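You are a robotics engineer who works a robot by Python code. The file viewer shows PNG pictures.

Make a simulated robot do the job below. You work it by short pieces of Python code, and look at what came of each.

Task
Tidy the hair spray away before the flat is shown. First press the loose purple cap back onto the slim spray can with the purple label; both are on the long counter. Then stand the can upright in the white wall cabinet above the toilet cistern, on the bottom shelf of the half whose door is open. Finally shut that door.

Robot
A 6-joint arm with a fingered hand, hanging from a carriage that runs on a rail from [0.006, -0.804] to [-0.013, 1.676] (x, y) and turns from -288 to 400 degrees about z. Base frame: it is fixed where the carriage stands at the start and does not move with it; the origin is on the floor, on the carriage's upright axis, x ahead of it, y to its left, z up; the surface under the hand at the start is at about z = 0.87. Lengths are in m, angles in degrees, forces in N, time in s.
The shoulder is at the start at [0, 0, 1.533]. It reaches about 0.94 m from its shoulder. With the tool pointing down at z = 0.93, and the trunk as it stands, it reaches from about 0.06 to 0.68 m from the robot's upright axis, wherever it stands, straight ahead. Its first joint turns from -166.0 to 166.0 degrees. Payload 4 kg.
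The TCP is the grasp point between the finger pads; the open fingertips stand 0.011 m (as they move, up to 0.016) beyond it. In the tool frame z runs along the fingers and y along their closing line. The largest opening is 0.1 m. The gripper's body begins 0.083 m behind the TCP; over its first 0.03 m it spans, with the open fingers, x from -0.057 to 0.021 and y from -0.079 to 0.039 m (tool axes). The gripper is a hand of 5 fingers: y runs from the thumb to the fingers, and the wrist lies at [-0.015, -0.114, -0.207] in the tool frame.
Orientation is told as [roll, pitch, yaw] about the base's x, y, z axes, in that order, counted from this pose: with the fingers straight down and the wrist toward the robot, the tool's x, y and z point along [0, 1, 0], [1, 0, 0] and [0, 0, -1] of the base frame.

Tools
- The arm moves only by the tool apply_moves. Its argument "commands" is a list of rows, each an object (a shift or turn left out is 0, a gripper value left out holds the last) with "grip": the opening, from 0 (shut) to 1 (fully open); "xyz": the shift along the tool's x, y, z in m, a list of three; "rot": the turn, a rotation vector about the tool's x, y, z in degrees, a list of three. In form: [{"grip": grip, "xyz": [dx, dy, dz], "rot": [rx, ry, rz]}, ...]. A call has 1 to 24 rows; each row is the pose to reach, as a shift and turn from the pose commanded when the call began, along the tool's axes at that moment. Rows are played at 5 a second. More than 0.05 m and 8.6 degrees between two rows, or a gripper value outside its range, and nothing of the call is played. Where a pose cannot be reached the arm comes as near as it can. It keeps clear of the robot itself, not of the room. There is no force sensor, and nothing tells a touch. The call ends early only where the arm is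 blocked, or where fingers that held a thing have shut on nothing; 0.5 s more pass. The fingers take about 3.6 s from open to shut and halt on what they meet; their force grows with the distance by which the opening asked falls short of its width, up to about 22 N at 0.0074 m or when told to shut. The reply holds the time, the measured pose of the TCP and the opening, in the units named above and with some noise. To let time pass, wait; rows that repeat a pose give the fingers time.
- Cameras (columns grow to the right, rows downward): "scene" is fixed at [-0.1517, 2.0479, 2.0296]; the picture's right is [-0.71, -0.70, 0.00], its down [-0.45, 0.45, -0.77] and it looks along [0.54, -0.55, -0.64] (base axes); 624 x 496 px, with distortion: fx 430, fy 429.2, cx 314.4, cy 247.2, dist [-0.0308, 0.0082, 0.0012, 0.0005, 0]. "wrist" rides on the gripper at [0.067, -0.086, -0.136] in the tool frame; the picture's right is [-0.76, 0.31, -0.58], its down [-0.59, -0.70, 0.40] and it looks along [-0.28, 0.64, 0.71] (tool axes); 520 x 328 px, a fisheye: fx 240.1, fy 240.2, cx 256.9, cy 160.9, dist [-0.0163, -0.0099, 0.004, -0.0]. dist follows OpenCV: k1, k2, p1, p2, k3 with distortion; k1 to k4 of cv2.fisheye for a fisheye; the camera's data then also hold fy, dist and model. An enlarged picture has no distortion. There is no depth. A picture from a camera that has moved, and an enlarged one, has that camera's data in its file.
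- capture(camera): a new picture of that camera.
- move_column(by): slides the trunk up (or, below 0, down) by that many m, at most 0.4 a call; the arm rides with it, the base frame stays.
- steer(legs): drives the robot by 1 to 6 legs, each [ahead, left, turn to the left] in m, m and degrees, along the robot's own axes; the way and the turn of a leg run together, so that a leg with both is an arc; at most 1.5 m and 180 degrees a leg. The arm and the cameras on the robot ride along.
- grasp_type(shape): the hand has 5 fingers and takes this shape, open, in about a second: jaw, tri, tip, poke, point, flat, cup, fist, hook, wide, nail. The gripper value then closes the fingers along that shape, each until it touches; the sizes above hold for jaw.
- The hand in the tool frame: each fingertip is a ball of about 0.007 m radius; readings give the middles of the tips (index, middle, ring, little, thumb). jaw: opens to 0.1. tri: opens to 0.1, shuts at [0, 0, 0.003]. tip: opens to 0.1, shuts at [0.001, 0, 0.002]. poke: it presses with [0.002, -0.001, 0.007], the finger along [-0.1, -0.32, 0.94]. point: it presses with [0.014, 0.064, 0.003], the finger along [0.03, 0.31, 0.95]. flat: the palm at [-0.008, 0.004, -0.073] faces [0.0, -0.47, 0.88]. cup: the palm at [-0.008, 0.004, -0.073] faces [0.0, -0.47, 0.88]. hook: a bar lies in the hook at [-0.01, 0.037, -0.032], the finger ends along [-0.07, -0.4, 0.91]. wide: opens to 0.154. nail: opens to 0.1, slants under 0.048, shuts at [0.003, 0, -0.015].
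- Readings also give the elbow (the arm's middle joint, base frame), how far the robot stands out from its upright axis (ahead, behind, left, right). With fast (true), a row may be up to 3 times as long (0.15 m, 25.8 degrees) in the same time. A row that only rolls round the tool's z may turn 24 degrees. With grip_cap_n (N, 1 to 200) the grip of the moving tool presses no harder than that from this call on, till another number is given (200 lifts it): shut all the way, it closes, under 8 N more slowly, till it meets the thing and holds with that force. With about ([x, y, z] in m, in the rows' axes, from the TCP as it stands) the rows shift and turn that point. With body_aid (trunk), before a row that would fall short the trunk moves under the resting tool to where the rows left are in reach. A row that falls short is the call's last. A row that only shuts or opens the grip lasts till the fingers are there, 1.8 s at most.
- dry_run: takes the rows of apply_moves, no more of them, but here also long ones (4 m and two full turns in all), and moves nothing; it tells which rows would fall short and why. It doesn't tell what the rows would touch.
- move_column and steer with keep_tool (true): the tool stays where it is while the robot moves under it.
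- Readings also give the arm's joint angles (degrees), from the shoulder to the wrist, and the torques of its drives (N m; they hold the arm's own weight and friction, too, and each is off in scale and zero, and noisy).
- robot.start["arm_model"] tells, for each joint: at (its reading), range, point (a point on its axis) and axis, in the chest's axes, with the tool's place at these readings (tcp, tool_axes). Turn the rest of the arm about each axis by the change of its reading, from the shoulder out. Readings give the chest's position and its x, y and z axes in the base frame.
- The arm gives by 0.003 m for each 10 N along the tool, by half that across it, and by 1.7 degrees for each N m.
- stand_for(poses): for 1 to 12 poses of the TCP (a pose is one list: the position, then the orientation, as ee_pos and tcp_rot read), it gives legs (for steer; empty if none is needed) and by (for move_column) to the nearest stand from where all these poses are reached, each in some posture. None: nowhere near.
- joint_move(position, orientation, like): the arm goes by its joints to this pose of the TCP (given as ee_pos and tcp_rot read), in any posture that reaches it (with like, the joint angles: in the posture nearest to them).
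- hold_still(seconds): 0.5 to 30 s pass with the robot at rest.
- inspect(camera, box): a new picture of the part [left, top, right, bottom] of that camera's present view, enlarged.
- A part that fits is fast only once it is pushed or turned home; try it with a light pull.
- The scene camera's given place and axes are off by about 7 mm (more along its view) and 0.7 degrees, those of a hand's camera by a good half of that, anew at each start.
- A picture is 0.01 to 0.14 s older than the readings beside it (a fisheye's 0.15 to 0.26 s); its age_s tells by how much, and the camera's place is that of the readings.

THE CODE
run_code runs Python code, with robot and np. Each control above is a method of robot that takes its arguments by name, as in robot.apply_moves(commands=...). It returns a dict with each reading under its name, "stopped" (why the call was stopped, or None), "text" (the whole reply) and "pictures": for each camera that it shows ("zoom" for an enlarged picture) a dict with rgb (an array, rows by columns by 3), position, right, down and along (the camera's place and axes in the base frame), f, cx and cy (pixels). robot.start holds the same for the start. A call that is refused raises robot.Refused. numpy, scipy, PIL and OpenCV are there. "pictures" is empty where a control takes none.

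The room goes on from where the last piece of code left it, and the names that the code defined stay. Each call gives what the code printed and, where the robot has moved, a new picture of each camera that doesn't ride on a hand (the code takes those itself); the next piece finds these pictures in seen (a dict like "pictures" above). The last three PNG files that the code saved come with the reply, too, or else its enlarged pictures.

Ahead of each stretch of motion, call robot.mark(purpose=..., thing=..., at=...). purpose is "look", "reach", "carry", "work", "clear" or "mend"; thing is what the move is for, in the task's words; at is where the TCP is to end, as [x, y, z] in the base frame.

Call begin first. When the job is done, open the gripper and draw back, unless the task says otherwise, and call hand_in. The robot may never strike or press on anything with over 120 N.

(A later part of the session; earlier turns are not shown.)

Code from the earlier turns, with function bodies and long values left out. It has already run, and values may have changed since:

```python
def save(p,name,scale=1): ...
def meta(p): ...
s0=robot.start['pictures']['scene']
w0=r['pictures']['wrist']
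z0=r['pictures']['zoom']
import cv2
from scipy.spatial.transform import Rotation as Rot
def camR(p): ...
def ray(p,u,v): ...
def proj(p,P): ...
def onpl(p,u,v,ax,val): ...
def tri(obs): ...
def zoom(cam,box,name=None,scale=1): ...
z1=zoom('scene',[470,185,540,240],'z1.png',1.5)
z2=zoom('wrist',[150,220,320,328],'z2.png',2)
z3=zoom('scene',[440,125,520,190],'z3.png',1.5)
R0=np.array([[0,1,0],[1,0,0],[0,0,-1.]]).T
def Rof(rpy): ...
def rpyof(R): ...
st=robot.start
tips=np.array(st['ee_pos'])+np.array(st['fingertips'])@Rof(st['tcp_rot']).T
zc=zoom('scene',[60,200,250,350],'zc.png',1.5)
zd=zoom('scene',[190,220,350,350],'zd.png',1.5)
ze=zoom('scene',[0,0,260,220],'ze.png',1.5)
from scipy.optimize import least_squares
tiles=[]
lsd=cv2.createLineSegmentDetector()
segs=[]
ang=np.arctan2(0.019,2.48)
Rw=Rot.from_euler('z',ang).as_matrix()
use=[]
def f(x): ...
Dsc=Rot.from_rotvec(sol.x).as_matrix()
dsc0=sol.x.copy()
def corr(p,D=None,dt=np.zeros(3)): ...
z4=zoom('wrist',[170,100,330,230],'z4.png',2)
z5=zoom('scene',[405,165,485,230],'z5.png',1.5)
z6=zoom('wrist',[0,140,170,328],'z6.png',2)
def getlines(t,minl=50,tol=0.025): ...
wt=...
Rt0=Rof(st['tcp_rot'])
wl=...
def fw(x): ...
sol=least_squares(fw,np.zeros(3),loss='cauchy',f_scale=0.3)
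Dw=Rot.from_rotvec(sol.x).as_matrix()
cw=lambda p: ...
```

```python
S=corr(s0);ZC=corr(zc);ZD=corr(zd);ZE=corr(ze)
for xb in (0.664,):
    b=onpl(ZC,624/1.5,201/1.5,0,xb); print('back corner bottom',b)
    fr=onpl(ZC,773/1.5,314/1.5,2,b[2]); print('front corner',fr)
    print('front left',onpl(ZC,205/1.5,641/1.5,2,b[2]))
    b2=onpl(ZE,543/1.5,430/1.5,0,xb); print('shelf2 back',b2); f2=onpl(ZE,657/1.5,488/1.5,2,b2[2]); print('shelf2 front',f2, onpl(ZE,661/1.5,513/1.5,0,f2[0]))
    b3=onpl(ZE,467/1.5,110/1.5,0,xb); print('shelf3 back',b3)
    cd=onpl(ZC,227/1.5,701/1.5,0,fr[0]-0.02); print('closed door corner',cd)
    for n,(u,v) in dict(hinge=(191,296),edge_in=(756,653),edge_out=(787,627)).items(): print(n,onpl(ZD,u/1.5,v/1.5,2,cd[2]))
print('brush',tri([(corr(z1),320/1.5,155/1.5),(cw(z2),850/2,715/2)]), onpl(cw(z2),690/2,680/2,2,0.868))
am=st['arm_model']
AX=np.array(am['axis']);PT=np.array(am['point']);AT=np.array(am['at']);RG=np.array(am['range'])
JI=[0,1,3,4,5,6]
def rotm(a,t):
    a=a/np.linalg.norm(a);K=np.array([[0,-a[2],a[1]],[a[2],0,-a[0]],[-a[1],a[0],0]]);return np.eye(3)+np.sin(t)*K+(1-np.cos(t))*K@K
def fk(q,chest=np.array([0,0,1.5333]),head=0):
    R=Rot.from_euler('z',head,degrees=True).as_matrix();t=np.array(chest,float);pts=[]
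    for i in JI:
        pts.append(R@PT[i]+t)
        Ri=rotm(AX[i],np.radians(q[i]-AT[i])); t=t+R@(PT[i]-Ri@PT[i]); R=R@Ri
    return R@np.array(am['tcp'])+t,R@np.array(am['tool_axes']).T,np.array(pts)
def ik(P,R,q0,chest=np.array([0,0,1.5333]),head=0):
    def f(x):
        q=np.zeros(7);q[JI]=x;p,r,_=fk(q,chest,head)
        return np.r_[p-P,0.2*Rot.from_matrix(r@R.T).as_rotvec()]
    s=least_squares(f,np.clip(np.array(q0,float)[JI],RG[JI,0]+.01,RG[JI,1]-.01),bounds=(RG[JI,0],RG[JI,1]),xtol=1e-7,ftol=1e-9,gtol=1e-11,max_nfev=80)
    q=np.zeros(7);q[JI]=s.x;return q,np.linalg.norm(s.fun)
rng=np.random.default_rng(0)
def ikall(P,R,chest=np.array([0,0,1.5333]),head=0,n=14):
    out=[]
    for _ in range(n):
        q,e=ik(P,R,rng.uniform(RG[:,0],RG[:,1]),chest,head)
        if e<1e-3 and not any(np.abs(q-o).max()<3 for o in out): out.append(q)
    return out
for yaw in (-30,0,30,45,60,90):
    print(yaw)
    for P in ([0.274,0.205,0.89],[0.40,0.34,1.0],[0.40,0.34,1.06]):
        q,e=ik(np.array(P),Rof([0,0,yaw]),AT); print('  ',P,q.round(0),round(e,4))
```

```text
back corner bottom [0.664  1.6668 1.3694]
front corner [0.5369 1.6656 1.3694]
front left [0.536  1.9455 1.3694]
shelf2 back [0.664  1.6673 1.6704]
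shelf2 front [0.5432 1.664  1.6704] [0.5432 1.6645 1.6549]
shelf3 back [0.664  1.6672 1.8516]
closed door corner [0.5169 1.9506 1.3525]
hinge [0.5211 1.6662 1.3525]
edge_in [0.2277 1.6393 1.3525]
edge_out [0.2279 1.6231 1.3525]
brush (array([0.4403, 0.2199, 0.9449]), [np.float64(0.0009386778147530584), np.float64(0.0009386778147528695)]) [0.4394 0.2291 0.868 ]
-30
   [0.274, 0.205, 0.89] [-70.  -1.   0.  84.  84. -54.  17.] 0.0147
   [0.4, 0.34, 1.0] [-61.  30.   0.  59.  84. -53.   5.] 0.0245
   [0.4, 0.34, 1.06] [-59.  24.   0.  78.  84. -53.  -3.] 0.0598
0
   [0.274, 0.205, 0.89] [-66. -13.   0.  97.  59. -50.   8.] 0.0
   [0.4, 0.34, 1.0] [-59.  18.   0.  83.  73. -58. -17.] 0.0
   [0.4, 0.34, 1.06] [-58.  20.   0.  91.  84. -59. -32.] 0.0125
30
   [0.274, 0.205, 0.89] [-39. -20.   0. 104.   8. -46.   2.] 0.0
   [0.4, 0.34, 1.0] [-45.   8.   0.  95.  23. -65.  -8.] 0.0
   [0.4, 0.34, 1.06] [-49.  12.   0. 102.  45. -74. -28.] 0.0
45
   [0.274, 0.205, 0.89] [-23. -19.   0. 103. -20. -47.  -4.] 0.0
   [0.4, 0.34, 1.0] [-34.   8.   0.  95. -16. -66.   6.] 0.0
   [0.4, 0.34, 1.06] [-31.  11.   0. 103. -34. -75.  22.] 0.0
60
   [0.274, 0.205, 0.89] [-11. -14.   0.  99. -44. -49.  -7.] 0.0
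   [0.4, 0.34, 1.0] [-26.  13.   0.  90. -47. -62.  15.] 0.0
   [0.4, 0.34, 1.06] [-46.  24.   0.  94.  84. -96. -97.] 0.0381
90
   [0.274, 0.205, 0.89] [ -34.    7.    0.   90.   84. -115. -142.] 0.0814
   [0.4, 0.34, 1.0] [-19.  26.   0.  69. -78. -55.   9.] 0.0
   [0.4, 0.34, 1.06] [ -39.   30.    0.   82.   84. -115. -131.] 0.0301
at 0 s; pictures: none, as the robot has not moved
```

```python
from scipy.spatial.transform import Slerp, RotationSpline
from scipy.interpolate import PchipInterpolator, CubicSpline
cmd={'P':np.array([0.4755,0.4622,1.1461]),'R':Rof([0,0,0]),'g':1.0}
last=st
def path(wps,step=0.04,astep=7.5,ease=True,nmin=1):
    Ps=[cmd['P']]+[np.array(w[0],float) for w in wps];Rs=[cmd['R']]+[w[1] for w in wps]
    gs=[cmd['g']]
    for w in wps: gs.append(w[2] if len(w)>2 else gs[-1])
    d=[max(np.linalg.norm(Ps[i+1]-Ps[i])/step,np.degrees(Rot.from_matrix(Rs[i+1]@Rs[i].T).magnitude())/astep,1e-3) for i in range(len(wps))]
    s=np.r_[0,np.cumsum(d)]
    fp=PchipInterpolator(s,np.array(Ps));fr=Slerp(s,Rot.from_matrix(np.array(Rs)))
    n=max(nmin,int(np.ceil(s[-1]-1e-6)))
    while True:
        w=np.ones(n)
        if ease and n>=4: w[0]=w[-1]=0.5
        u=np.minimum(np.cumsum(w)/w.sum()*s[-1],s[-1])
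        out=[(fp(x),fr(x).as_matrix(),float(np.interp(x,s,gs))) for x in u]
        pp=[(Ps[0],Rs[0])]+out
        if all(np.linalg.norm(pp[i+1][0]-pp[i][0])<=min(0.049,step*1.2) and np.degrees(Rot.from_matrix(pp[i+1][1]@pp[i][1].T).magnitude())<=min(8.2,astep*1.1) for i in range(n)): return out
        n+=1
def rows(ps):
    return [dict(grip=round(float(g),4),xyz=(cmd['R'].T@(P-cmd['P'])).round(5).tolist(),rot=np.degrees(Rot.from_matrix(cmd['R'].T@R).as_rotvec()).round(3).tolist()) for P,R,g in ps]
def show(r):
    print('t',r['t'],'stop',r['stopped'],'pos',r['ee_pos'],'rot',r['tcp_rot'],'w',r['gripper_width'],'q',r['joint angles'],'tq',r['joint torques'],'chest',r['chest position'])
def play(ps,**kw):
    global last
    for i in range(0,len(ps),24):
        c=ps[i:i+24]
        r=robot.apply_moves(commands=rows(c),**kw); last=r
        cmd.update(P=np.array(c[-1][0],float),R=c[-1][1],g=c[-1][2]); show(r)
        if r['stopped']: print(r['text']); break
    return r
def dry(ps): 
    r=robot.dry_run(commands=rows(ps)); print(r['text']); return r
Rc=Rof([0,0,37])
ps=path([([0.365,0.32,1.10],Rof([0,0,22]),0.9),([0.285,0.22,1.01],Rc,0.75),([0.274,0.205,0.955],Rc,0.72)])
print(len(ps)); dry(ps)
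robot.mark(purpose='reach',thing='purple cap',at=[0.274,0.205,0.89])
r=robot.grasp_type(shape='tri'); print(r['text'])
r=play(ps); print(r['text']); print(r['pictures'].keys())
w1=robot.capture(camera='wrist')['pictures']['wrist']; save(w1,'w1.png',2)
```

```text
11
would fall short: row 1, 2, 3, 4, 5, 6, 7, 8, 9 (row 1: joint 4 at its end (1 is at the shoulder); short by 0.005 m and 0.0 degrees; another posture of the arm reaches the last pose; with body_aid the robot looks for a place from which the rows are in reach)
fingertips at the last pose, as now bent (base frame): [[0.314, 0.243, 0.955], [0.326, 0.23, 0.951], [0.336, 0.217, 0.955], [0.342, 0.203, 0.976], [0.228, 0.17, 0.952]]
t: 0.9
ee_pos: [0.4754, 0.4622, 1.1461]
tcp_rot: [0.0, 0.0, -0.1]
gripper_width: 0.0997
shape: tri
fingertips: [[0.0094, 0.0548, 0.0009], [-0.0094, 0.0576, 0.0034], [-0.0239, -0.0149, -0.0351], [-0.0352, -0.0126, -0.0412], [-0.0006, -0.0584, 0.0027]]
joint angles: [-58.8, 49.3, 0.0, 56.0, 80.0, -58.5, -25.6]
joint torques: [0.97, 27.3, 0.88, 6.34, -0.58, 1.05, -0.13]
elbow: [0.1572, 0.2618, 1.3204]
trunk travel left (down, up): [-0.486, 0.114]
robot x, y, heading: [0.0022, 0.0055, -0.0]
stands out: [0.546, 0.097, 0.547, 0.1]
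chest position: [0.0001, 0.001, 1.5333]
chest axes: [[1.0, 0.0, 0.0], [0.0, 1.0, 0.0], [0.0, 0.0, 1.0]]
t 1.8 stop None pos [0.4656, 0.447, 1.1423] rot [0.0, -0.1, 2.4] w 0.0958 q [-58.6, 45.6, 0.0, 63.6, 83.7, -59.7, -32.6] tq [0.49, 24.88, 1.8, 5.96, -0.71, 0.93, -0.09] chest [0.0001, 0.001, 1.5333]
t: 1.8
ee_pos: [0.4656, 0.447, 1.1423]
tcp_rot: [0.0, -0.1, 2.4]
gripper_width: 0.0958
shape: tri
fingertips: [[0.0086, 0.0516, 0.0006], [-0.0088, 0.0519, 0.0035], [-0.0244, -0.0175, -0.043], [-0.0338, -0.0155, -0.0506], [-0.0003, -0.0504, 0.0042]]
joint angles: [-58.6, 45.6, 0.0, 63.6, 83.7, -59.7, -32.6]
joint torques: [0.49, 24.88, 1.8, 5.96, -0.71, 0.93, -0.09]
elbow: [0.1515, 0.2477, 1.3011]
out of reach, approached as far as the arm can: row 2 (row 2: joint 4 at its end (1 is at the shoulder); short by 0.043 m and 5.0 degrees)
joints allow a turn about the tool's z of: [0.0, -30.0]
trunk travel left (down, up): [-0.486, 0.114]
robot x, y, heading: [0.0022, 0.0055, -0.0]
stands out: [0.535, 0.097, 0.527, 0.1]
chest position: [0.0001, 0.001, 1.5333]
chest axes: [[1.0, 0.0, 0.0], [0.0, 1.0, 0.0], [0.0, 0.0, 1.0]]
dict_keys([])
at 2 s; pictures: scene, w1.png
```

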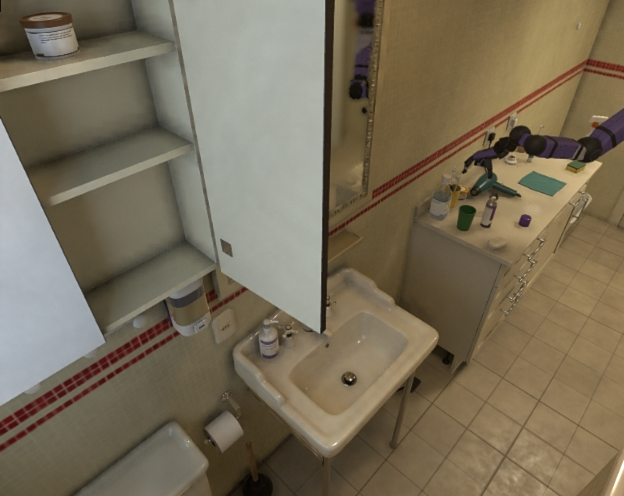

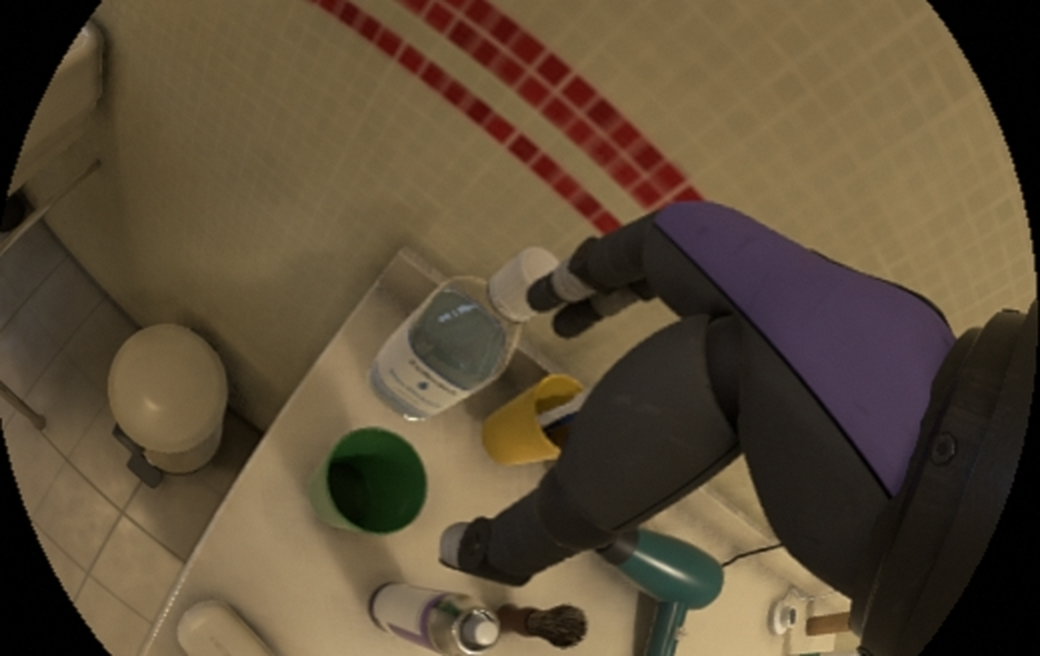

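```python
def sync(r=None):
    r=r or last
    cmd.update(P=np.array(r['ee_pos'],float),R=Rof(r['tcp_rot']))
sync(); cmd['g']=0.96
def jpath(q0,q1,n=10,chest=None,head=0):
    chest=np.array(last['chest position']) if chest is None else chest
    return [fk(q0+(q1-q0)*u,chest,head) for u in np.linspace(0,1,n+1)]
q0=np.array(last['joint angles'])
q1,e=ik(np.array([0.274,0.205,0.955]),Rc,[-35,-15,0,105,0,-50,0]);print(q1,e)
for p,R,_ in jpath(q0,q1): print(p,rpyof(R).round(1))
for z in (0.98,1.0,1.03,1.05,1.07):
    print(z,ik(np.array([0.40,0.34,z]),Rc,[-35,8,0,95,0,-65,0]))
```

```text
[-30.4513 -21.4306   0.     115.8611  -7.3079 -57.3961   0.9242] 4.755041067023768e-16
[0.4657 0.448  1.1433] [ 0.1 -0.1  2.3]
[0.48   0.4214 1.1111] [-0.8 -1.8  5.4]
[0.4866 0.3938 1.081 ] [-1.7 -3.   8.7]
[0.4852 0.3658 1.0534] [-2.4 -3.8 12.1]
[0.4759 0.3382 1.0285] [-2.9 -4.2 15.6]
[0.4589 0.3113 1.0067] [-3.2 -4.2 19.1]
[0.4345 0.2858 0.9882] [-3.2 -3.9 22.7]
[0.4031 0.2622 0.9734] [-2.9 -3.2 26.3]
[0.3654 0.2408 0.9628] [-2.3 -2.4 29.8]
[0.3221 0.222  0.9565] [-1.3 -1.3 33.4]
[0.2741 0.206  0.955 ] [ 0.  0. 37.]
0.98 (array([-39.9413,   6.7541,   0.    ,  92.8818,   3.8605, -62.617 ,
        -1.0821]), np.float64(7.686247955047103e-12))
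1.0 (array([-40.0763,   7.0232,   0.    ,  96.0364,   4.5719, -66.0296,
        -1.7241]), np.float64(1.6036899678363666e-16))
1.03 (array([-40.4173,   7.7805,   0.    , 100.3757,   6.3722, -71.0946,
        -3.3032]), np.float64(2.6413287065959943e-16))
1.05 (array([-40.8549,   8.5389,   0.    , 103.0067,   8.6912, -74.4359,
        -5.2992]), np.float64(3.032092846071878e-13))
1.07 (array([-41.7868,   9.5865,   0.    , 105.3794,  13.6817, -77.7221,
        -9.5562]), np.float64(1.3606304622516576e-14))
at 2 s; pictures: none, as the robot has not moved
```

```python
def track(ps,q=None,chest=None,head=None,pr=True):
    q=np.array(last['joint angles']) if q is None else np.array(q,float)
    chest=np.array(last['chest position']) if chest is None else chest
    head=np.degrees(np.arctan2(last['chest axes'][0][1],last['chest axes'][0][0])) if head is None else head
    qs=[];em=0
    for P,R,g in ps:
        q,e=ik(P,R,q,chest,head);qs.append(q);em=max(em,e)
        if pr: print(P.round(3),q.round(0),round(e,4))
    return np.array(qs),em
def ok(ps):
    t=robot.dry_run(commands=rows(ps[:24]))['text']
    good='would fall short' not in t
    print(t.split('\n')[0]); return good
ps=path([([0.455,0.375,1.092],Rof([0,0,19]),0.9),([0.39,0.28,1.05],Rof([0,0,30]),0.8),([0.305,0.218,1.0],Rof([0,0,35]),0.75),([0.274,0.205,0.955],Rc,0.72)])
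qs,em=track(ps)
if em<1e-3 and ok(ps):
    r=play(ps); print(r['text'])
    r1=robot.capture(camera='wrist'); w1=r1['pictures']['wrist']; save(w1,'w1.png',2)
```

```text
[0.465 0.429 1.129] [-57.  41.   0.  70.  81. -62. -36.] 0.0
[0.459 0.395 1.104] [-54.  32.   0.  82.  74. -67. -39.] 0.0
[0.45  0.36  1.085] [-50.  24.   0.  91.  63. -71. -38.] 0.0
[0.429 0.325 1.07 ] [-47.  16.   0. 100.  55. -74. -35.] 0.0
[0.402 0.293 1.057] [-43.   7.   0. 108.  38. -75. -25.] 0.0
[0.374 0.265 1.041] [-38.  -2.   0. 114.  15. -75.  -9.] 0.0
[0.341 0.24  1.025] [-33.  -9.   0. 118.   1. -72.  -0.] 0.0
[0.31  0.221 1.004] [-30. -15.   0. 120.  -7. -68.   3.] 0.0
[0.285 0.209 0.974] [-30. -20.   0. 118.  -8. -61.   2.] 0.0
[0.274 0.205 0.955] [-30. -22.   0. 116.  -8. -57.   1.] 0.0
every row is in reach
t 4.3 stop None pos [0.2727, 0.2057, 0.9572] rot [0.1, -0.1, 37.2] w 0.073 q [-30.6, -21.6, 0.0, 116.3, -7.5, -57.6, 1.0] tq [0.14, 2.46, 0.86, 7.78, 0.0, 1.16, -0.14] chest [0.0001, 0.0011, 1.5333]
t: 4.3
ee_pos: [0.2727, 0.2057, 0.9572]
tcp_rot: [0.1, -0.1, 37.2]
gripper_width: 0.073
shape: tri
fingertips: [[0.0097, 0.043, 0.0032], [-0.01, 0.0432, 0.0035], [-0.0238, -0.0156, -0.0408], [-0.0326, -0.0161, -0.049], [0.0005, -0.0445, 0.0032]]
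joint angles: [-30.6, -21.6, 0.0, 116.3, -7.5, -57.6, 1.0]
joint torques: [0.14, 2.46, 0.86, 7.78, 0.0, 1.16, -0.14]
elbow: [-0.0853, -0.0529, 1.1727]
joints allow a turn about the tool's z of: [0.0, 0.0]
trunk travel left (down, up): [-0.486, 0.114]
robot x, y, heading: [0.0022, 0.0055, -0.0]
stands out: [0.337, 0.16, 0.249, 0.121]
chest position: [0.0001, 0.0011, 1.5333]
chest axes: [[1.0, 0.0, 0.0001], [0.0, 1.0, 0.0], [-0.0001, 0.0, 1.0]]
at 4 s; pictures: scene, w1.png
```

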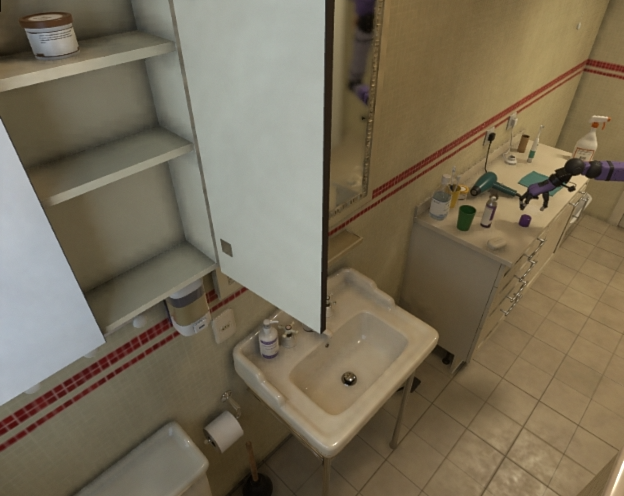

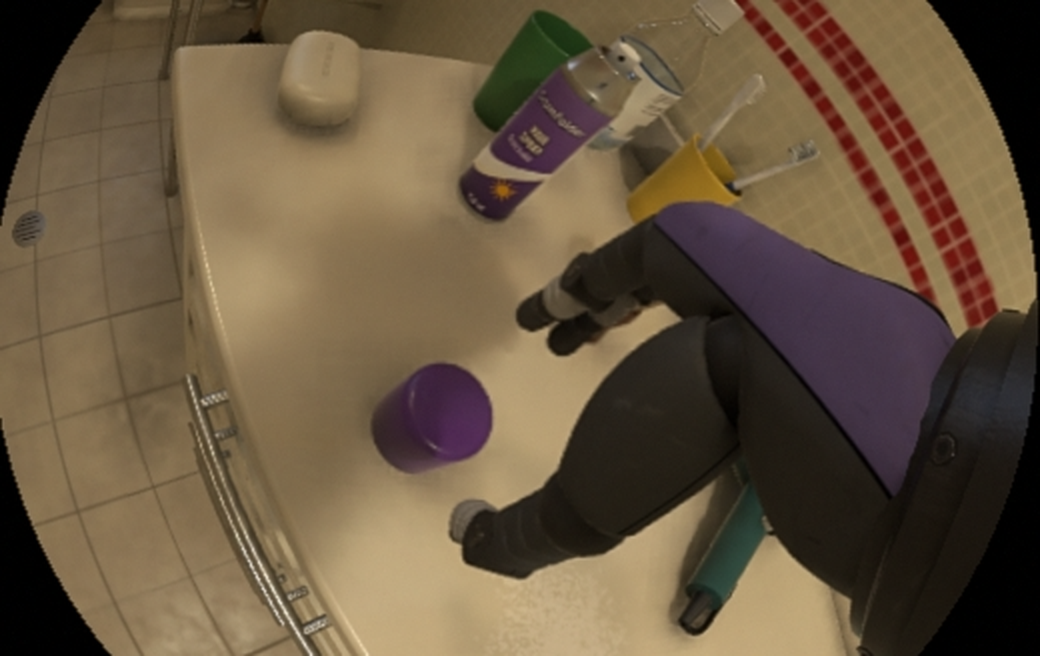

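```python
def wz(box,name=None,scale=2):
    r=robot.inspect(camera='wrist',box=box); z=r['pictures']['zoom']
    if name: save(z,name,scale)
    return z,r
a1,ra=wz([170,165,265,255],'a1.png'); print({k:v for k,v in ra.items() if k not in('pictures',)}); print(meta(a1))
a2,ra=wz([220,10,335,120],'a2.png'); print(meta(a2))
a3=zoom('scene',[500,180,560,232],'a3.png',1.5)
print(meta(w1))
```

```text
{'stopped': None, 'text': '4.93 times; it has an f, cx and cy of its own', '4.93 times; it has an f, cx and cy of its own': ''}
{'position': array([0.1637, 0.2068, 1.0933]), 'right': array([ 0.7021, -0.4169,  0.5774]), 'down': array([-0.2026, -0.8941, -0.3993]), 'along': array([ 0.6827,  0.1633, -0.7123]), 'f': 1184.6, 'cx': 477.5, 'cy': -9.1, 'age_s': 0.229}
{'position': array([0.1637, 0.2068, 1.0933]), 'right': array([ 0.7021, -0.4169,  0.5774]), 'down': array([-0.2026, -0.8941, -0.3993]), 'along': array([ 0.6827,  0.1633, -0.7123]), 'f': 868.6, 'cx': 165.3, 'cy': 669.7, 'age_s': 0.229}
{'position': array([0.1637, 0.2068, 1.0933]), 'right': array([ 0.7021, -0.4169,  0.5774]), 'down': array([-0.2026, -0.8941, -0.3993]), 'along': array([ 0.6827,  0.1633, -0.7123]), 'f': 240.1, 'cx': 256.9, 'cy': 160.9, 'fy': 240.2, 'dist': array([-0.0163, -0.0099,  0.004 , -0.    ]), 'model': 'fisheye', 'age_s': 0.229}
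at 4 s; pictures: a1.png, a2.png, a3.png
```

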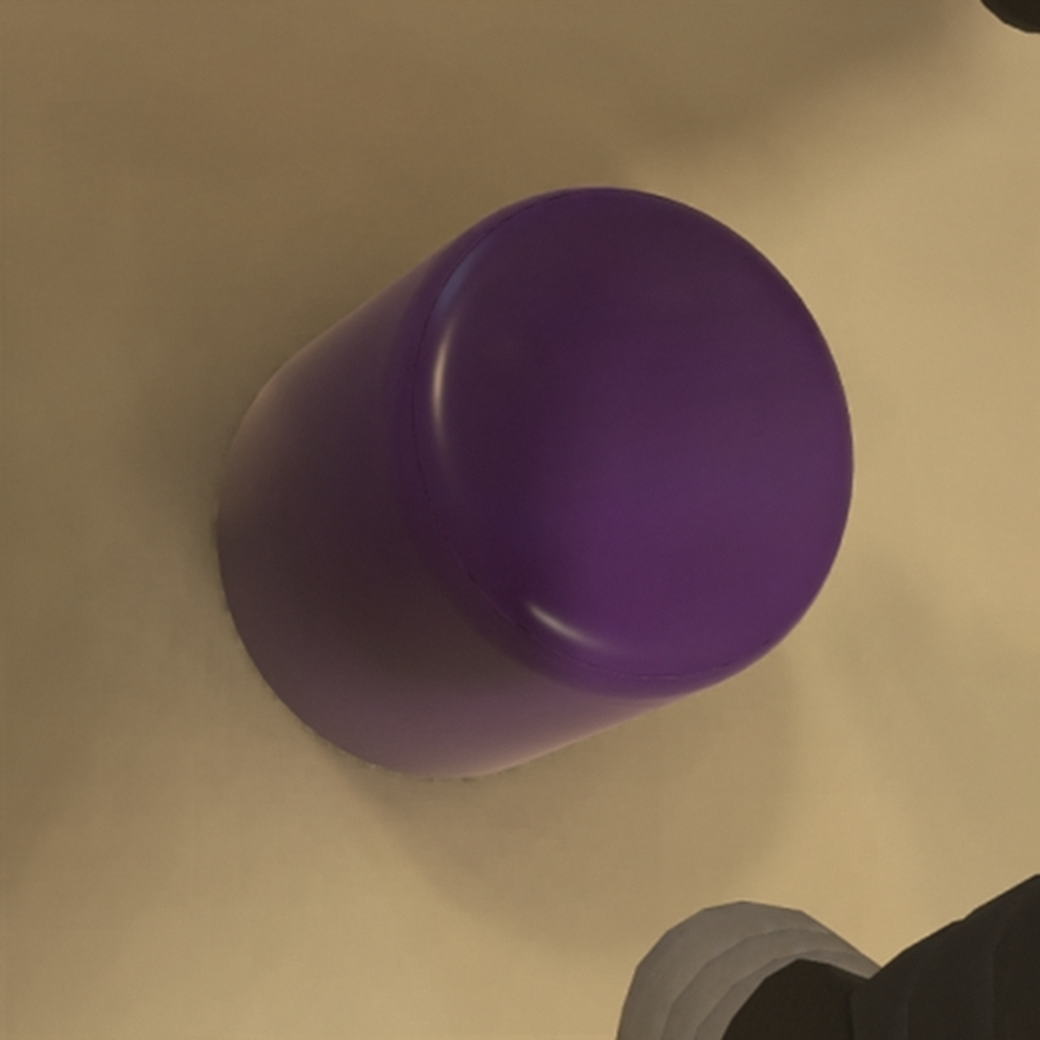

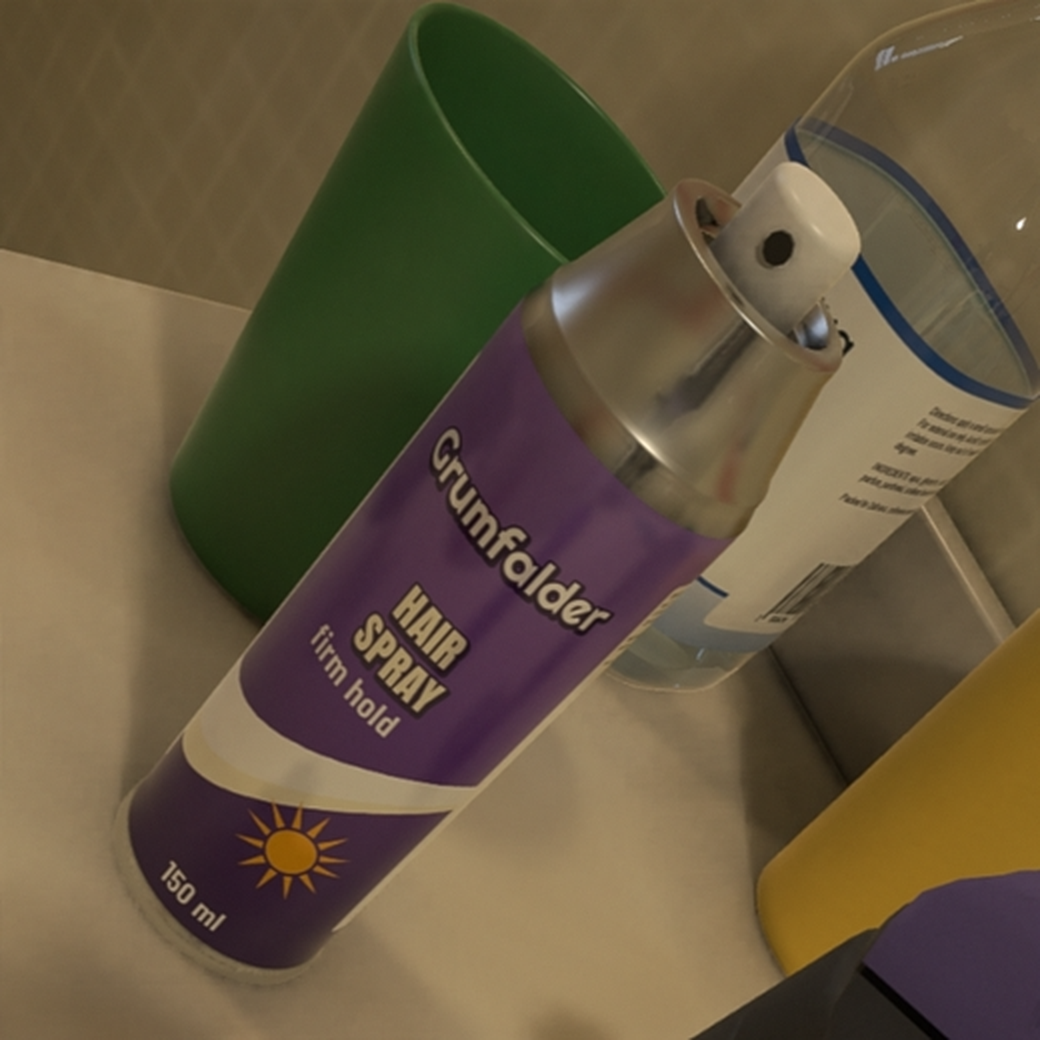

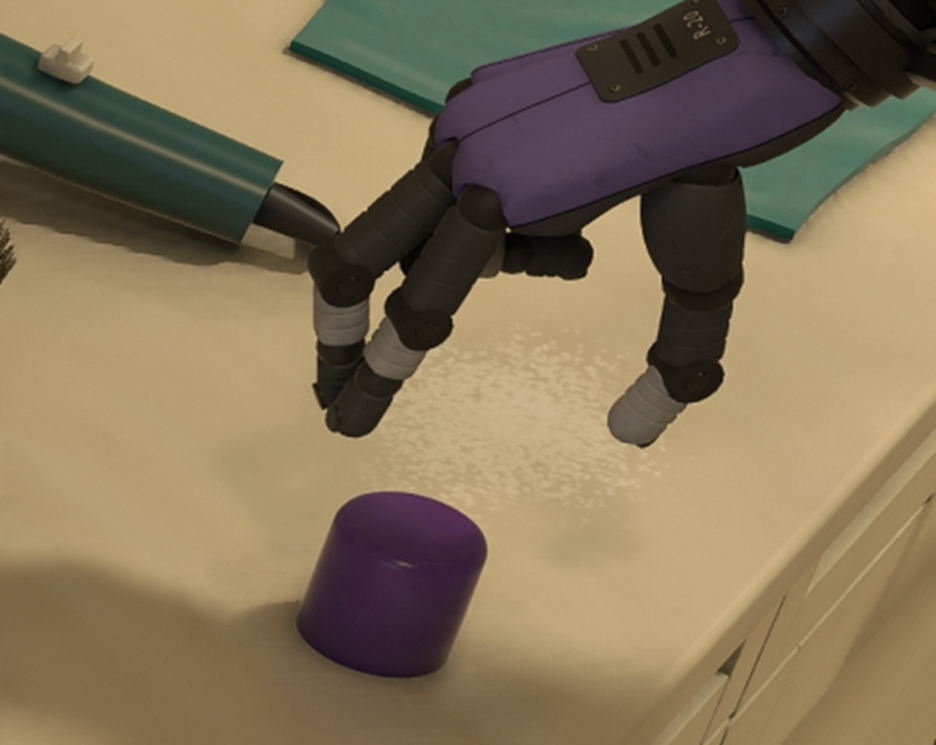

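```python
from scipy import ndimage as ndi
def capmask(p,seed):
    im=cv2.GaussianBlur(p['rgb'].astype(np.float32),(0,0),0.8)
    m=(im[...,2]/(im[...,1]+1))>0.88
    lab,_=ndi.label(ndi.binary_opening(m,iterations=1)); return ndi.binary_fill_holes(lab==lab[int(seed[1]),int(seed[0])])
DIRS=np.c_[np.cos(np.linspace(0,2*np.pi,24,endpoint=False)),np.sin(np.linspace(0,2*np.pi,24,endpoint=False))]
def supp(m):
    v,u=np.nonzero(m); return (np.c_[u,v]@DIRS.T).max(0)+0.3
TH=np.linspace(0,2*np.pi,180,endpoint=False)
def circ(c,r,z): return np.c_[c[0]+r*np.cos(TH),c[1]+r*np.sin(TH),np.full(len(TH),z)]
def cappts(c,z0,r,h,fl,rt=None):
    rt=r if rt is None else rt
    return np.vstack([circ(c,r,z0)]+[circ(c,rt-fl+fl*np.cos(a),z0+h-fl+fl*np.sin(a)) for a in np.linspace(0,np.pi/2,6)])
capobs=[('s',z1,supp(capmask(z1,(490,320)))),('s',a3,supp(capmask(a3,(260,400)))),(1,a1,supp(capmask(a1,(300,250)))),(0,z6,supp(capmask(z6,(460,350))))]
# lines from this wrist pose
wt1=[wz(b)[0] for b in ([0,0,130,170],[0,150,170,328],[340,0,520,170],[60,0,260,80])]
Rt1=Rof(last['tcp_rot'])
wl1=[]
for t in wt1: wl1+=getlines(t)
print(len(wl1))
Rts={0:Rt0,1:Rt1}
lines={0:[u[1:] for u in wl],1:wl1}
tips1=np.array(last['ee_pos'])+np.array(last['fingertips'])@Rt1.T
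def px(u,v,s): return ((u+0.5)/s-0.5,(v+0.5)/s-0.5)
side=[(1,a2,[px(*a,2) for a in [(514,312),(400,456),(300,582),(180,738),(730,547),(600,672),(480,790),(340,928)]]),
      ('s',z1,[px(*a,1.5) for a in [(213,272),(183,368),(148,482),(356,298),(318,425),(281,536)]]),
      (0,z2,[px(*a,2) for a in [(440,601),(540,622),(360,786),(490,855)]])]
labtop=[(1,a2,[px(*a,2) for a in [(527,350),(565,420),(615,477),(670,522),(715,539)]]),('s',z1,[px(*a,1.5) for a in [(235,274),(280,293),(330,296)]]),(0,z2,[px(*a,2) for a in [(498,675),(474,740),(472,790),(485,835)]])]
rimo=[(0,z2,[px(*a,2) for a in [(549,780),(620,673),(674,750),(600,861),(567,710),(655,826),(562,835),(660,697)]]),(1,a2,[px(*a,2) for a in [(682,183),(836,368)]]),('s',z1,[px(*a,1.5) for a in [(259,190),(362,207)]])]
base=[(1,a2,[px(*a,2) for a in [(115,840),(135,895),(190,950),(265,981)]]),('s',z1,[px(*a,1.5) for a in [(140,550),(175,575),(222,585),(260,578)]]),(0,z2,[px(*a,2) for a in [(298,700),(315,640),(360,597),(315,757)]])]
names=['sr','sp','wr','wp','n0','n1','cap','z0','capg','can','cang']
x0=dict(sr=dsc0,sp=np.zeros(3),wr=Rot.from_matrix(Dw).as_rotvec(),wp=np.zeros(3),n0=np.zeros(3),n1=np.zeros(3),cap=[0.274,0.205],z0=[0.867],capg=[0.0225,0.038,0.004,0.0225],can=[0.4,0.34],cang=[0.0225,0.105,0.016,0.13,0.143])
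def pack(d): return np.concatenate([np.array(d[k],float) for k in names])
def unpack(x):
    d={};i=0
    for k in names: n=len(x0[k]);d[k]=x[i:i+n];i+=n
    return d
def C(d,tag,p):
    if tag=='s': return corr(p,Rot.from_rotvec(d['sr']).as_matrix(),d['sp'])
    Rt=Rts[tag]; return corr(p,Rt@Rot.from_rotvec(d['wr']+d.get('n%d'%tag,0)).as_matrix()@Rt.T,Rt@d['wp'])
def dcurve(uv,pts):
    a=uv;b=np.roll(uv,-1,0);out=[]
    for q in pts:
        q=np.array(q);t=np.clip(((q-a)*(b-a)).sum(1)/((b-a)**2).sum(1),0,1);e=q-(a+t[:,None]*(b-a));i=np.argmin((e**2).sum(1))
        tt=(b-a)[i];out.append(np.sign(tt[0]*e[i,1]-tt[1]*e[i,0])*np.linalg.norm(e[i]))
    return np.array(out)
def res(x,verb=False):
    d=unpack(x);o={}
    o['prior']=np.r_[(d['sr']-dsc0)/np.radians(0.04),d['sp']/0.005,d['wr']/np.radians(0.3),d['wp']/0.003,d['n0']/np.radians(0.08),d['n1']/np.radians(0.08)]
    cp=cappts(d['cap'],d['z0'][0],*d['capg'])
    o['cap']=np.concatenate([((proj(C(d,t,p),cp)@DIRS.T).max(0)-s)/1.5 for t,p,s in capobs])
    rr=[]
    for t,p,pts in side:
        q=C(d,t,p)
        for u,v in pts:
            oo,dd=ray(q,u,v);n=np.array([-dd[1],dd[0]]);n/=np.linalg.norm(n);rr.append((abs(n@(d['can']-oo[:2]))-d['cang'][0])/0.0005)
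    o['side']=np.array(rr);g=d['cang'];zz=d['z0'][0]
    for nm,ob,r_,h_ in(('lab',labtop,g[0],g[1]),('rim',rimo,g[2],g[3]),('base',base,g[0],0.001)):
        o[nm]=np.concatenate([dcurve(proj(C(d,t,p),circ(d['can'],r_,zz+h_)),pts)/1.2 for t,p,pts in ob])
    N=np.r_[d['can'],zz+g[4]]
    o['noz']=np.concatenate([(proj(C(d,t,p),N)[0]-np.array(uv))/3 for t,p,uv in [('s',z1,px(318,170,1.5)),(0,z2,px(635,773,2)),(1,a2,px(824,205,2))]])
    o['tips']=np.concatenate([(proj(C(d,t,p),X)[0]-np.array(uv))/s for t,p,X,uv,s in [('s',z3,tips[0],px(236,526,1.5),4),('s',z3,tips[4],px(527,640,1.5),4),('s',a3,tips1[0],px(355,413,1.5),4),('s',a3,tips1[4],px(634,420,1.5),4),(0,z4,tips[0],px(672,412,2),8),(0,z4,tips[1],px(750,488,2),8),(0,z4,tips[2],px(850,540,2),8)]])
    ll=[]
    for t in lines:
        D=Rts[t]@Rot.from_rotvec(d['wr']+d['n%d'%t]).as_matrix()@Rts[t].T
        ll+=[(D@n)@Rw[:,k]*l/0.5 for n,l,k in lines[t]]
    o['lines']=np.array(ll)
    if verb:
        for k,v in o.items(): print(k,np.sqrt((v**2).mean()).round(2), v.round(1) if len(v)<20 else '')
    return np.concatenate(list(o.values()))
sol=least_squares(res,pack(x0),loss='cauchy',f_scale=1.5,x_scale=0.001,diff_step=None)
BA=unpack(sol.x);res(sol.x,True)
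sd=unpack(np.sqrt(np.diag(np.linalg.inv(sol.jac.T@sol.jac))))
for k in names: print(k,BA[k],sd[k])
```

```text
191
prior 1.22 [-0.1 -0.2  0.1  1.   0.   0.8  0.7  0.9  0.9 -0.2 -0.1  1.7  0.1  0.2
 -0.3  0.  -0.   4.5]
cap 0.6 
side 0.55 [-0.3 -0.2  0.  -0.7  0.3 -0.4 -0.5 -0.6 -0.5  0.   0.4 -0.5  1.3  0.6
  0.8 -0.1  0.6  0.4]
lab 11.46 [  0.2 -16.8 -18.   -7.7   8.3  -9.3 -18.5 -10.8  -9.5 -10.3  -8.8  -5. ]
rim 0.25 [-0.1  0.2  0.1 -0.3  0.1  0.   0.   0.5 -0.2  0.2  0.1 -0.4]
base 0.58 [ 1.2  0.3 -1.3  0.1 -0.2 -0.1  0.1  0.8 -0.   0.   0.3  0.3]
noz 0.42 [0.2 0.8 0.6 0.  0.2 0.1]
tips 0.42 [ 0.1  0.9  0.2 -0.1 -0.7  0.1 -0.7 -0.5  0.  -0.3 -0.1 -0.   0.3  0.1]
lines 1.11 
sr [-0.0063 -0.0042 -0.0093] [0.0007 0.0007 0.0007]
sp [0.005  0.0001 0.0039] [0.0021 0.0037 0.0027]
wr [0.0035 0.0047 0.0046] [0.0013 0.0013 0.0016]
wp [-0.0005 -0.0002  0.0051] [0.001  0.0008 0.0013]
n0 [ 0.0001  0.0003 -0.0004] [0.0012 0.0012 0.0015]
n1 [ 0.0001 -0.      0.0063] [0.0012 0.0012 0.0017]
cap [0.2771 0.2159] [0.0008 0.0007]
z0 [0.866] [0.0012]
capg [0.0221 0.045  0.005  0.0229] [0.0002 0.0013 0.0023 0.0003]
can [0.4011 0.3501] [0.0007 0.0009]
cang [0.0232 0.1074 0.0165 0.144  0.1542] [0.0001 0.0007 0.0002 0.0006 0.0008]
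at 4 s; pictures: 041_zoom.png, 042_zoom.png, 043_zoom.png
```

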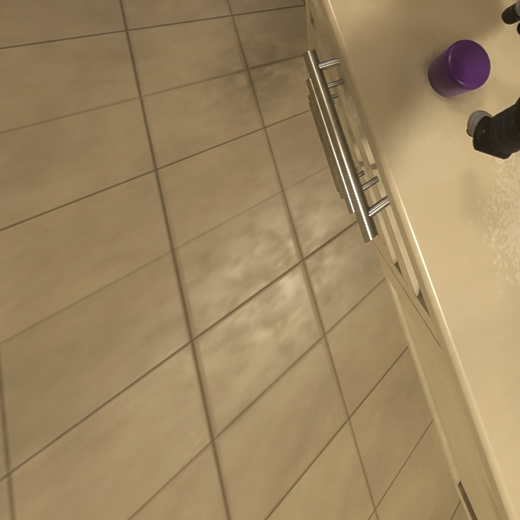

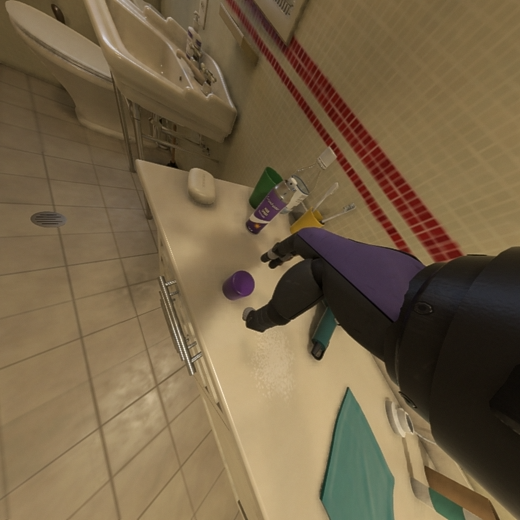

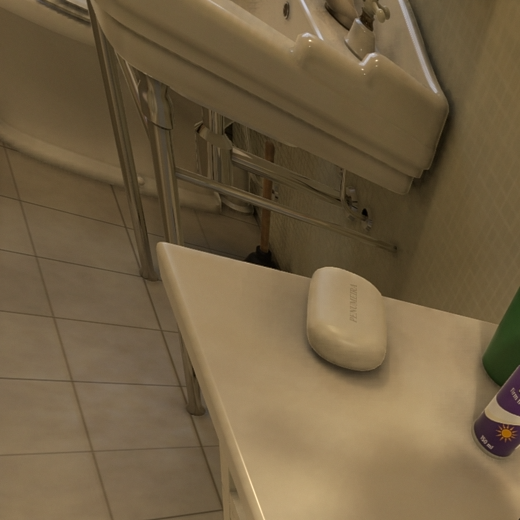

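```python
import inspect as _i
BA['cang'][1]=0.117
_res=res
def res2(x,verb=False):
    r=_res(x,verb); r[12:18]*=0.4; return r
sol=least_squares(res2,pack(BA),loss='soft_l1',f_scale=1.0,x_scale=0.001)
BA=unpack(sol.x);res(sol.x,True)
sd=unpack(np.sqrt(np.diag(np.linalg.inv(sol.jac.T@sol.jac))))
for k in names: print(k,BA[k],sd[k])
for t,p,r_ in((0,w0,st),(1,w1,last)):
    print(Rts[t].T@(p['position']-r_['ee_pos']), (Rts[t].T@camR(p)).T.ravel())
```

```text
prior 1.13 [-0.4 -0.1  0.2  1.  -0.   0.7  0.5  0.8  1.   0.  -0.1  1.5  0.6  0.6
 -1.   0.2  0.5  3.9]
cap 0.59 
side 0.57 [-0.3 -0.1  0.1 -0.6  0.4 -0.4 -0.5 -0.6 -0.6 -0.   0.3 -0.4  1.4  0.7
  0.9  0.   0.6  0.4]
lab 0.56 [ 0.5  0.4 -0.   0.5 -0.  -0.2 -1.  -1.1 -0.4 -0.7 -0.4 -0.1]
rim 0.31 [ 0.   0.3  0.1 -0.4  0.3 -0.1  0.1  0.6 -0.3 -0.   0.2 -0.6]
base 0.67 [ 0.9 -0.1 -1.8 -0.3 -0.2  0.   0.3  0.9 -0.   0.   0.3  0.3]
noz 0.36 [0.3 0.5 0.7 0.1 0.1 0.1]
tips 0.42 [ 0.1  0.9  0.1 -0.1 -0.7  0.  -0.8 -0.6  0.  -0.1 -0.1  0.1  0.3  0.3]
lines 1.1 
sr [-0.0065 -0.0041 -0.0092] [0.0007 0.0007 0.0007]
sp [ 0.0048 -0.      0.0033] [0.002  0.0036 0.0027]
wr [0.0027 0.0042 0.0054] [0.0024 0.0025 0.0033]
wp [ 0.     -0.0004  0.0045] [0.001  0.0008 0.0013]
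n0 [ 0.0008  0.0009 -0.0014] [0.0025 0.0025 0.0033]
n1 [0.0003 0.0006 0.0055] [0.0025 0.0025 0.0034]
cap [0.2769 0.2162] [0.0008 0.0008]
z0 [0.8663] [0.0011]
capg [0.0222 0.0446 0.0043 0.0229] [0.0002 0.0012 0.0023 0.0003]
can [0.4008 0.3505] [0.0007 0.0009]
cang [0.0232 0.1194 0.0165 0.1442 0.1545] [0.0001 0.0004 0.0002 0.0006 0.0008]
[ 0.0674 -0.0857 -0.1367] [-0.7571  0.3091 -0.5756 -0.5896 -0.7026  0.3983 -0.2813  0.641   0.7142]
[ 0.067  -0.0859 -0.1361] [-0.7556  0.3082 -0.5782 -0.5904 -0.7026  0.397  -0.2839  0.6413  0.7129]
at 4 s; pictures: none, as the robot has not moved
```

```python
sync(); cmd['R']=Rof([0.05,-0.05,37.2]); Rc=Rof([0,0,37.2])
Pc=np.array([0.2769,0.2160,0.897])
robot.mark(purpose='reach',thing='purple cap',at=Pc.tolist())
ps=[(np.array([0.2755,0.2125,0.943]),Rc,0.70),(Pc+[0,0,0.025],Rc,0.67),(Pc+[0,0,0.008],Rc,0.63),(Pc,Rc,0.58),(Pc,Rc,0.30)]
if ok(ps):
    r=play(ps); print(r['fingertips'])
    b1,_=wz([190,140,310,260],'b1.png'); b2=zoom('scene',[500,190,560,242],'b2.png',1.5); rb=last
```

```text
every row is in reach
t 6.8 stop None pos [0.277, 0.2149, 0.8963] rot [0.1, 0.0, 37.2] w 0.0368 q [-33.2, -19.1, 0.0, 103.7, -3.6, -47.7, -0.5] tq [0.87, 3.3, 0.78, 7.91, -0.12, 1.01, -0.06] chest [0.0001, 0.001, 1.5333]
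[[0.0087, 0.0268, 0.0037], [-0.0093, 0.025, 0.0047], [-0.0228, -0.0192, -0.0465], [-0.0308, -0.0171, -0.057], [0.0004, -0.0278, 0.0026]]
at 7 s; pictures: scene, b1.png, b2.png
```

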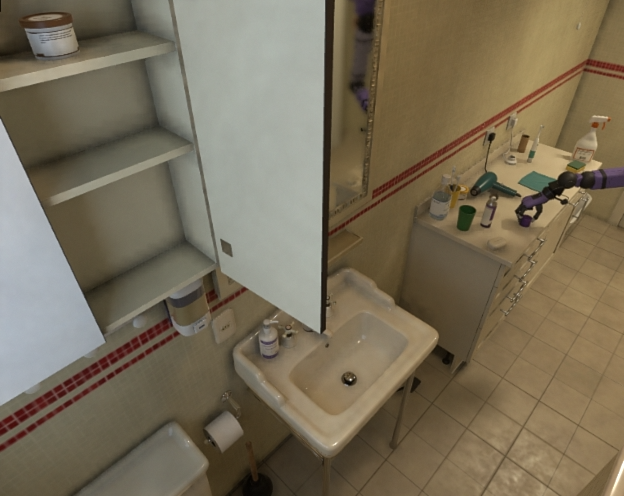

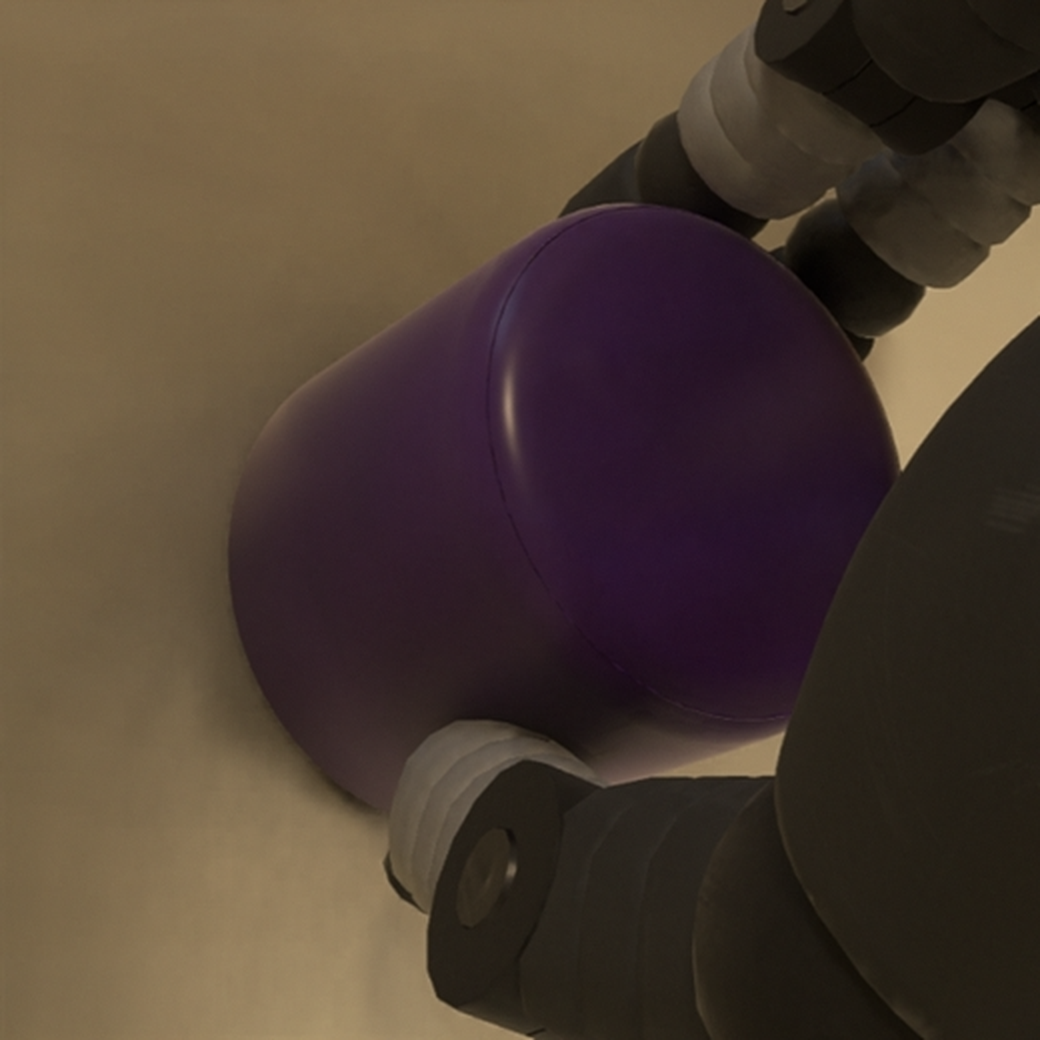

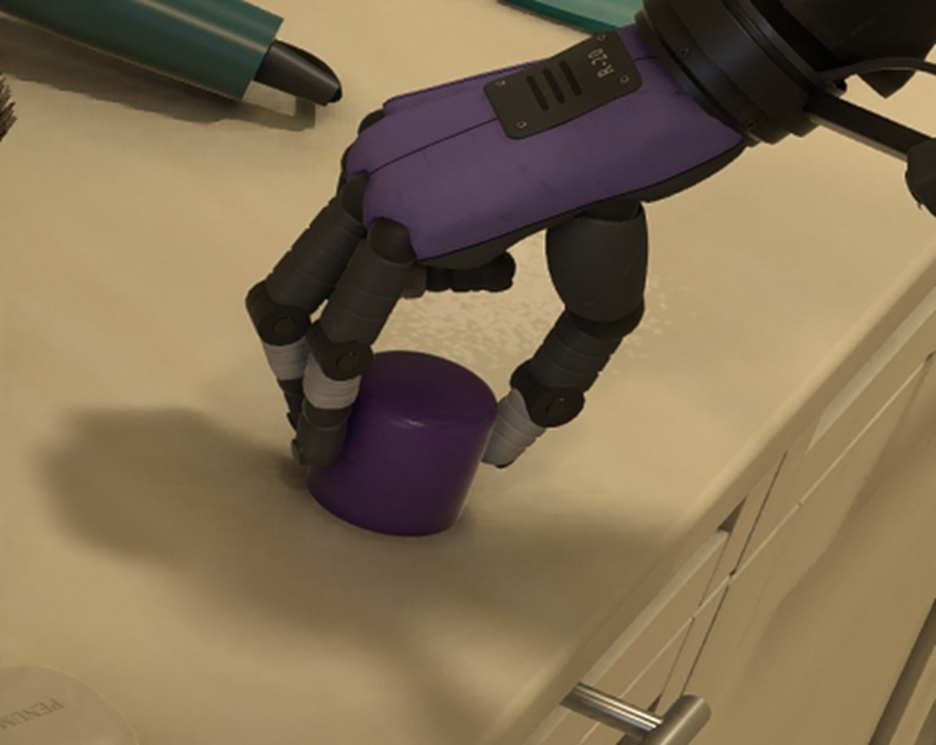

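```python
Rk=Rof([0,0,38.8]); Pk=np.array([0.4008,0.3512,1.060])
robot.mark(purpose='carry',thing='purple cap',at=[0.4008,0.3505,1.02])
ps=path([([0.283,0.221,0.945],Rof([0,0,36.5]),0.28),([0.322,0.263,1.03],Rof([0,0,36.5])),([0.365,0.312,1.064],Rof([0,0,37.8])),(Pk,Rk)],step=0.035)
qs,em=track(ps)
if em<1e-3 and ok(ps):
    r=play(ps); print(r['fingertips'])
    c1,_=wz([170,150,300,280],'c1.png'); c2=zoom('scene',[465,170,525,222],'c2.png',1.5); rc_=last
    w2=robot.capture(camera='wrist')['pictures']['wrist']; save(w2,'w2.png',2)
```

```text
[0.279 0.217 0.917] [-34. -19.   0. 108.  -3. -51.  -0.] 0.0
[0.285 0.223 0.955] [-34. -19.   0. 114.  -3. -58.   0.] 0.0
[0.299 0.237 0.991] [-35. -15.   0. 118.  -1. -65.   0.] 0.0
[0.316 0.257 1.022] [-37. -11.   0. 119.   2. -71.  -1.] 0.0
[0.337 0.279 1.047] [-39.  -5.   0. 118.   6. -76.  -4.] 0.0
[0.361 0.308 1.064] [-41.   2.   0. 114.  10. -78.  -7.] 0.0
[0.387 0.336 1.063] [-41.   7.   0. 107.   6. -77.  -4.] 0.0
[0.401 0.351 1.06 ] [-41.  10.   0. 103.   4. -76.  -3.] 0.0
every row is in reach
t 8.9 stop None pos [0.399, 0.35, 1.0583] rot [0.1, 0.4, 38.7] w 0.0367 q [-40.8, 10.0, 0.0, 102.8, 4.9, -76.0, -3.2] tq [-0.11, 14.17, 1.23, 8.85, -0.3, 1.25, -0.13] chest [0.0, 0.0009, 1.5333]
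[[0.0087, 0.0268, 0.0037], [-0.0086, 0.0248, 0.0038], [-0.0229, -0.0193, -0.0551], [-0.0322, -0.0173, -0.0631], [-0.0002, -0.028, 0.003]]
at 9 s; pictures: scene, c1.png, c2.png, w2.png
```

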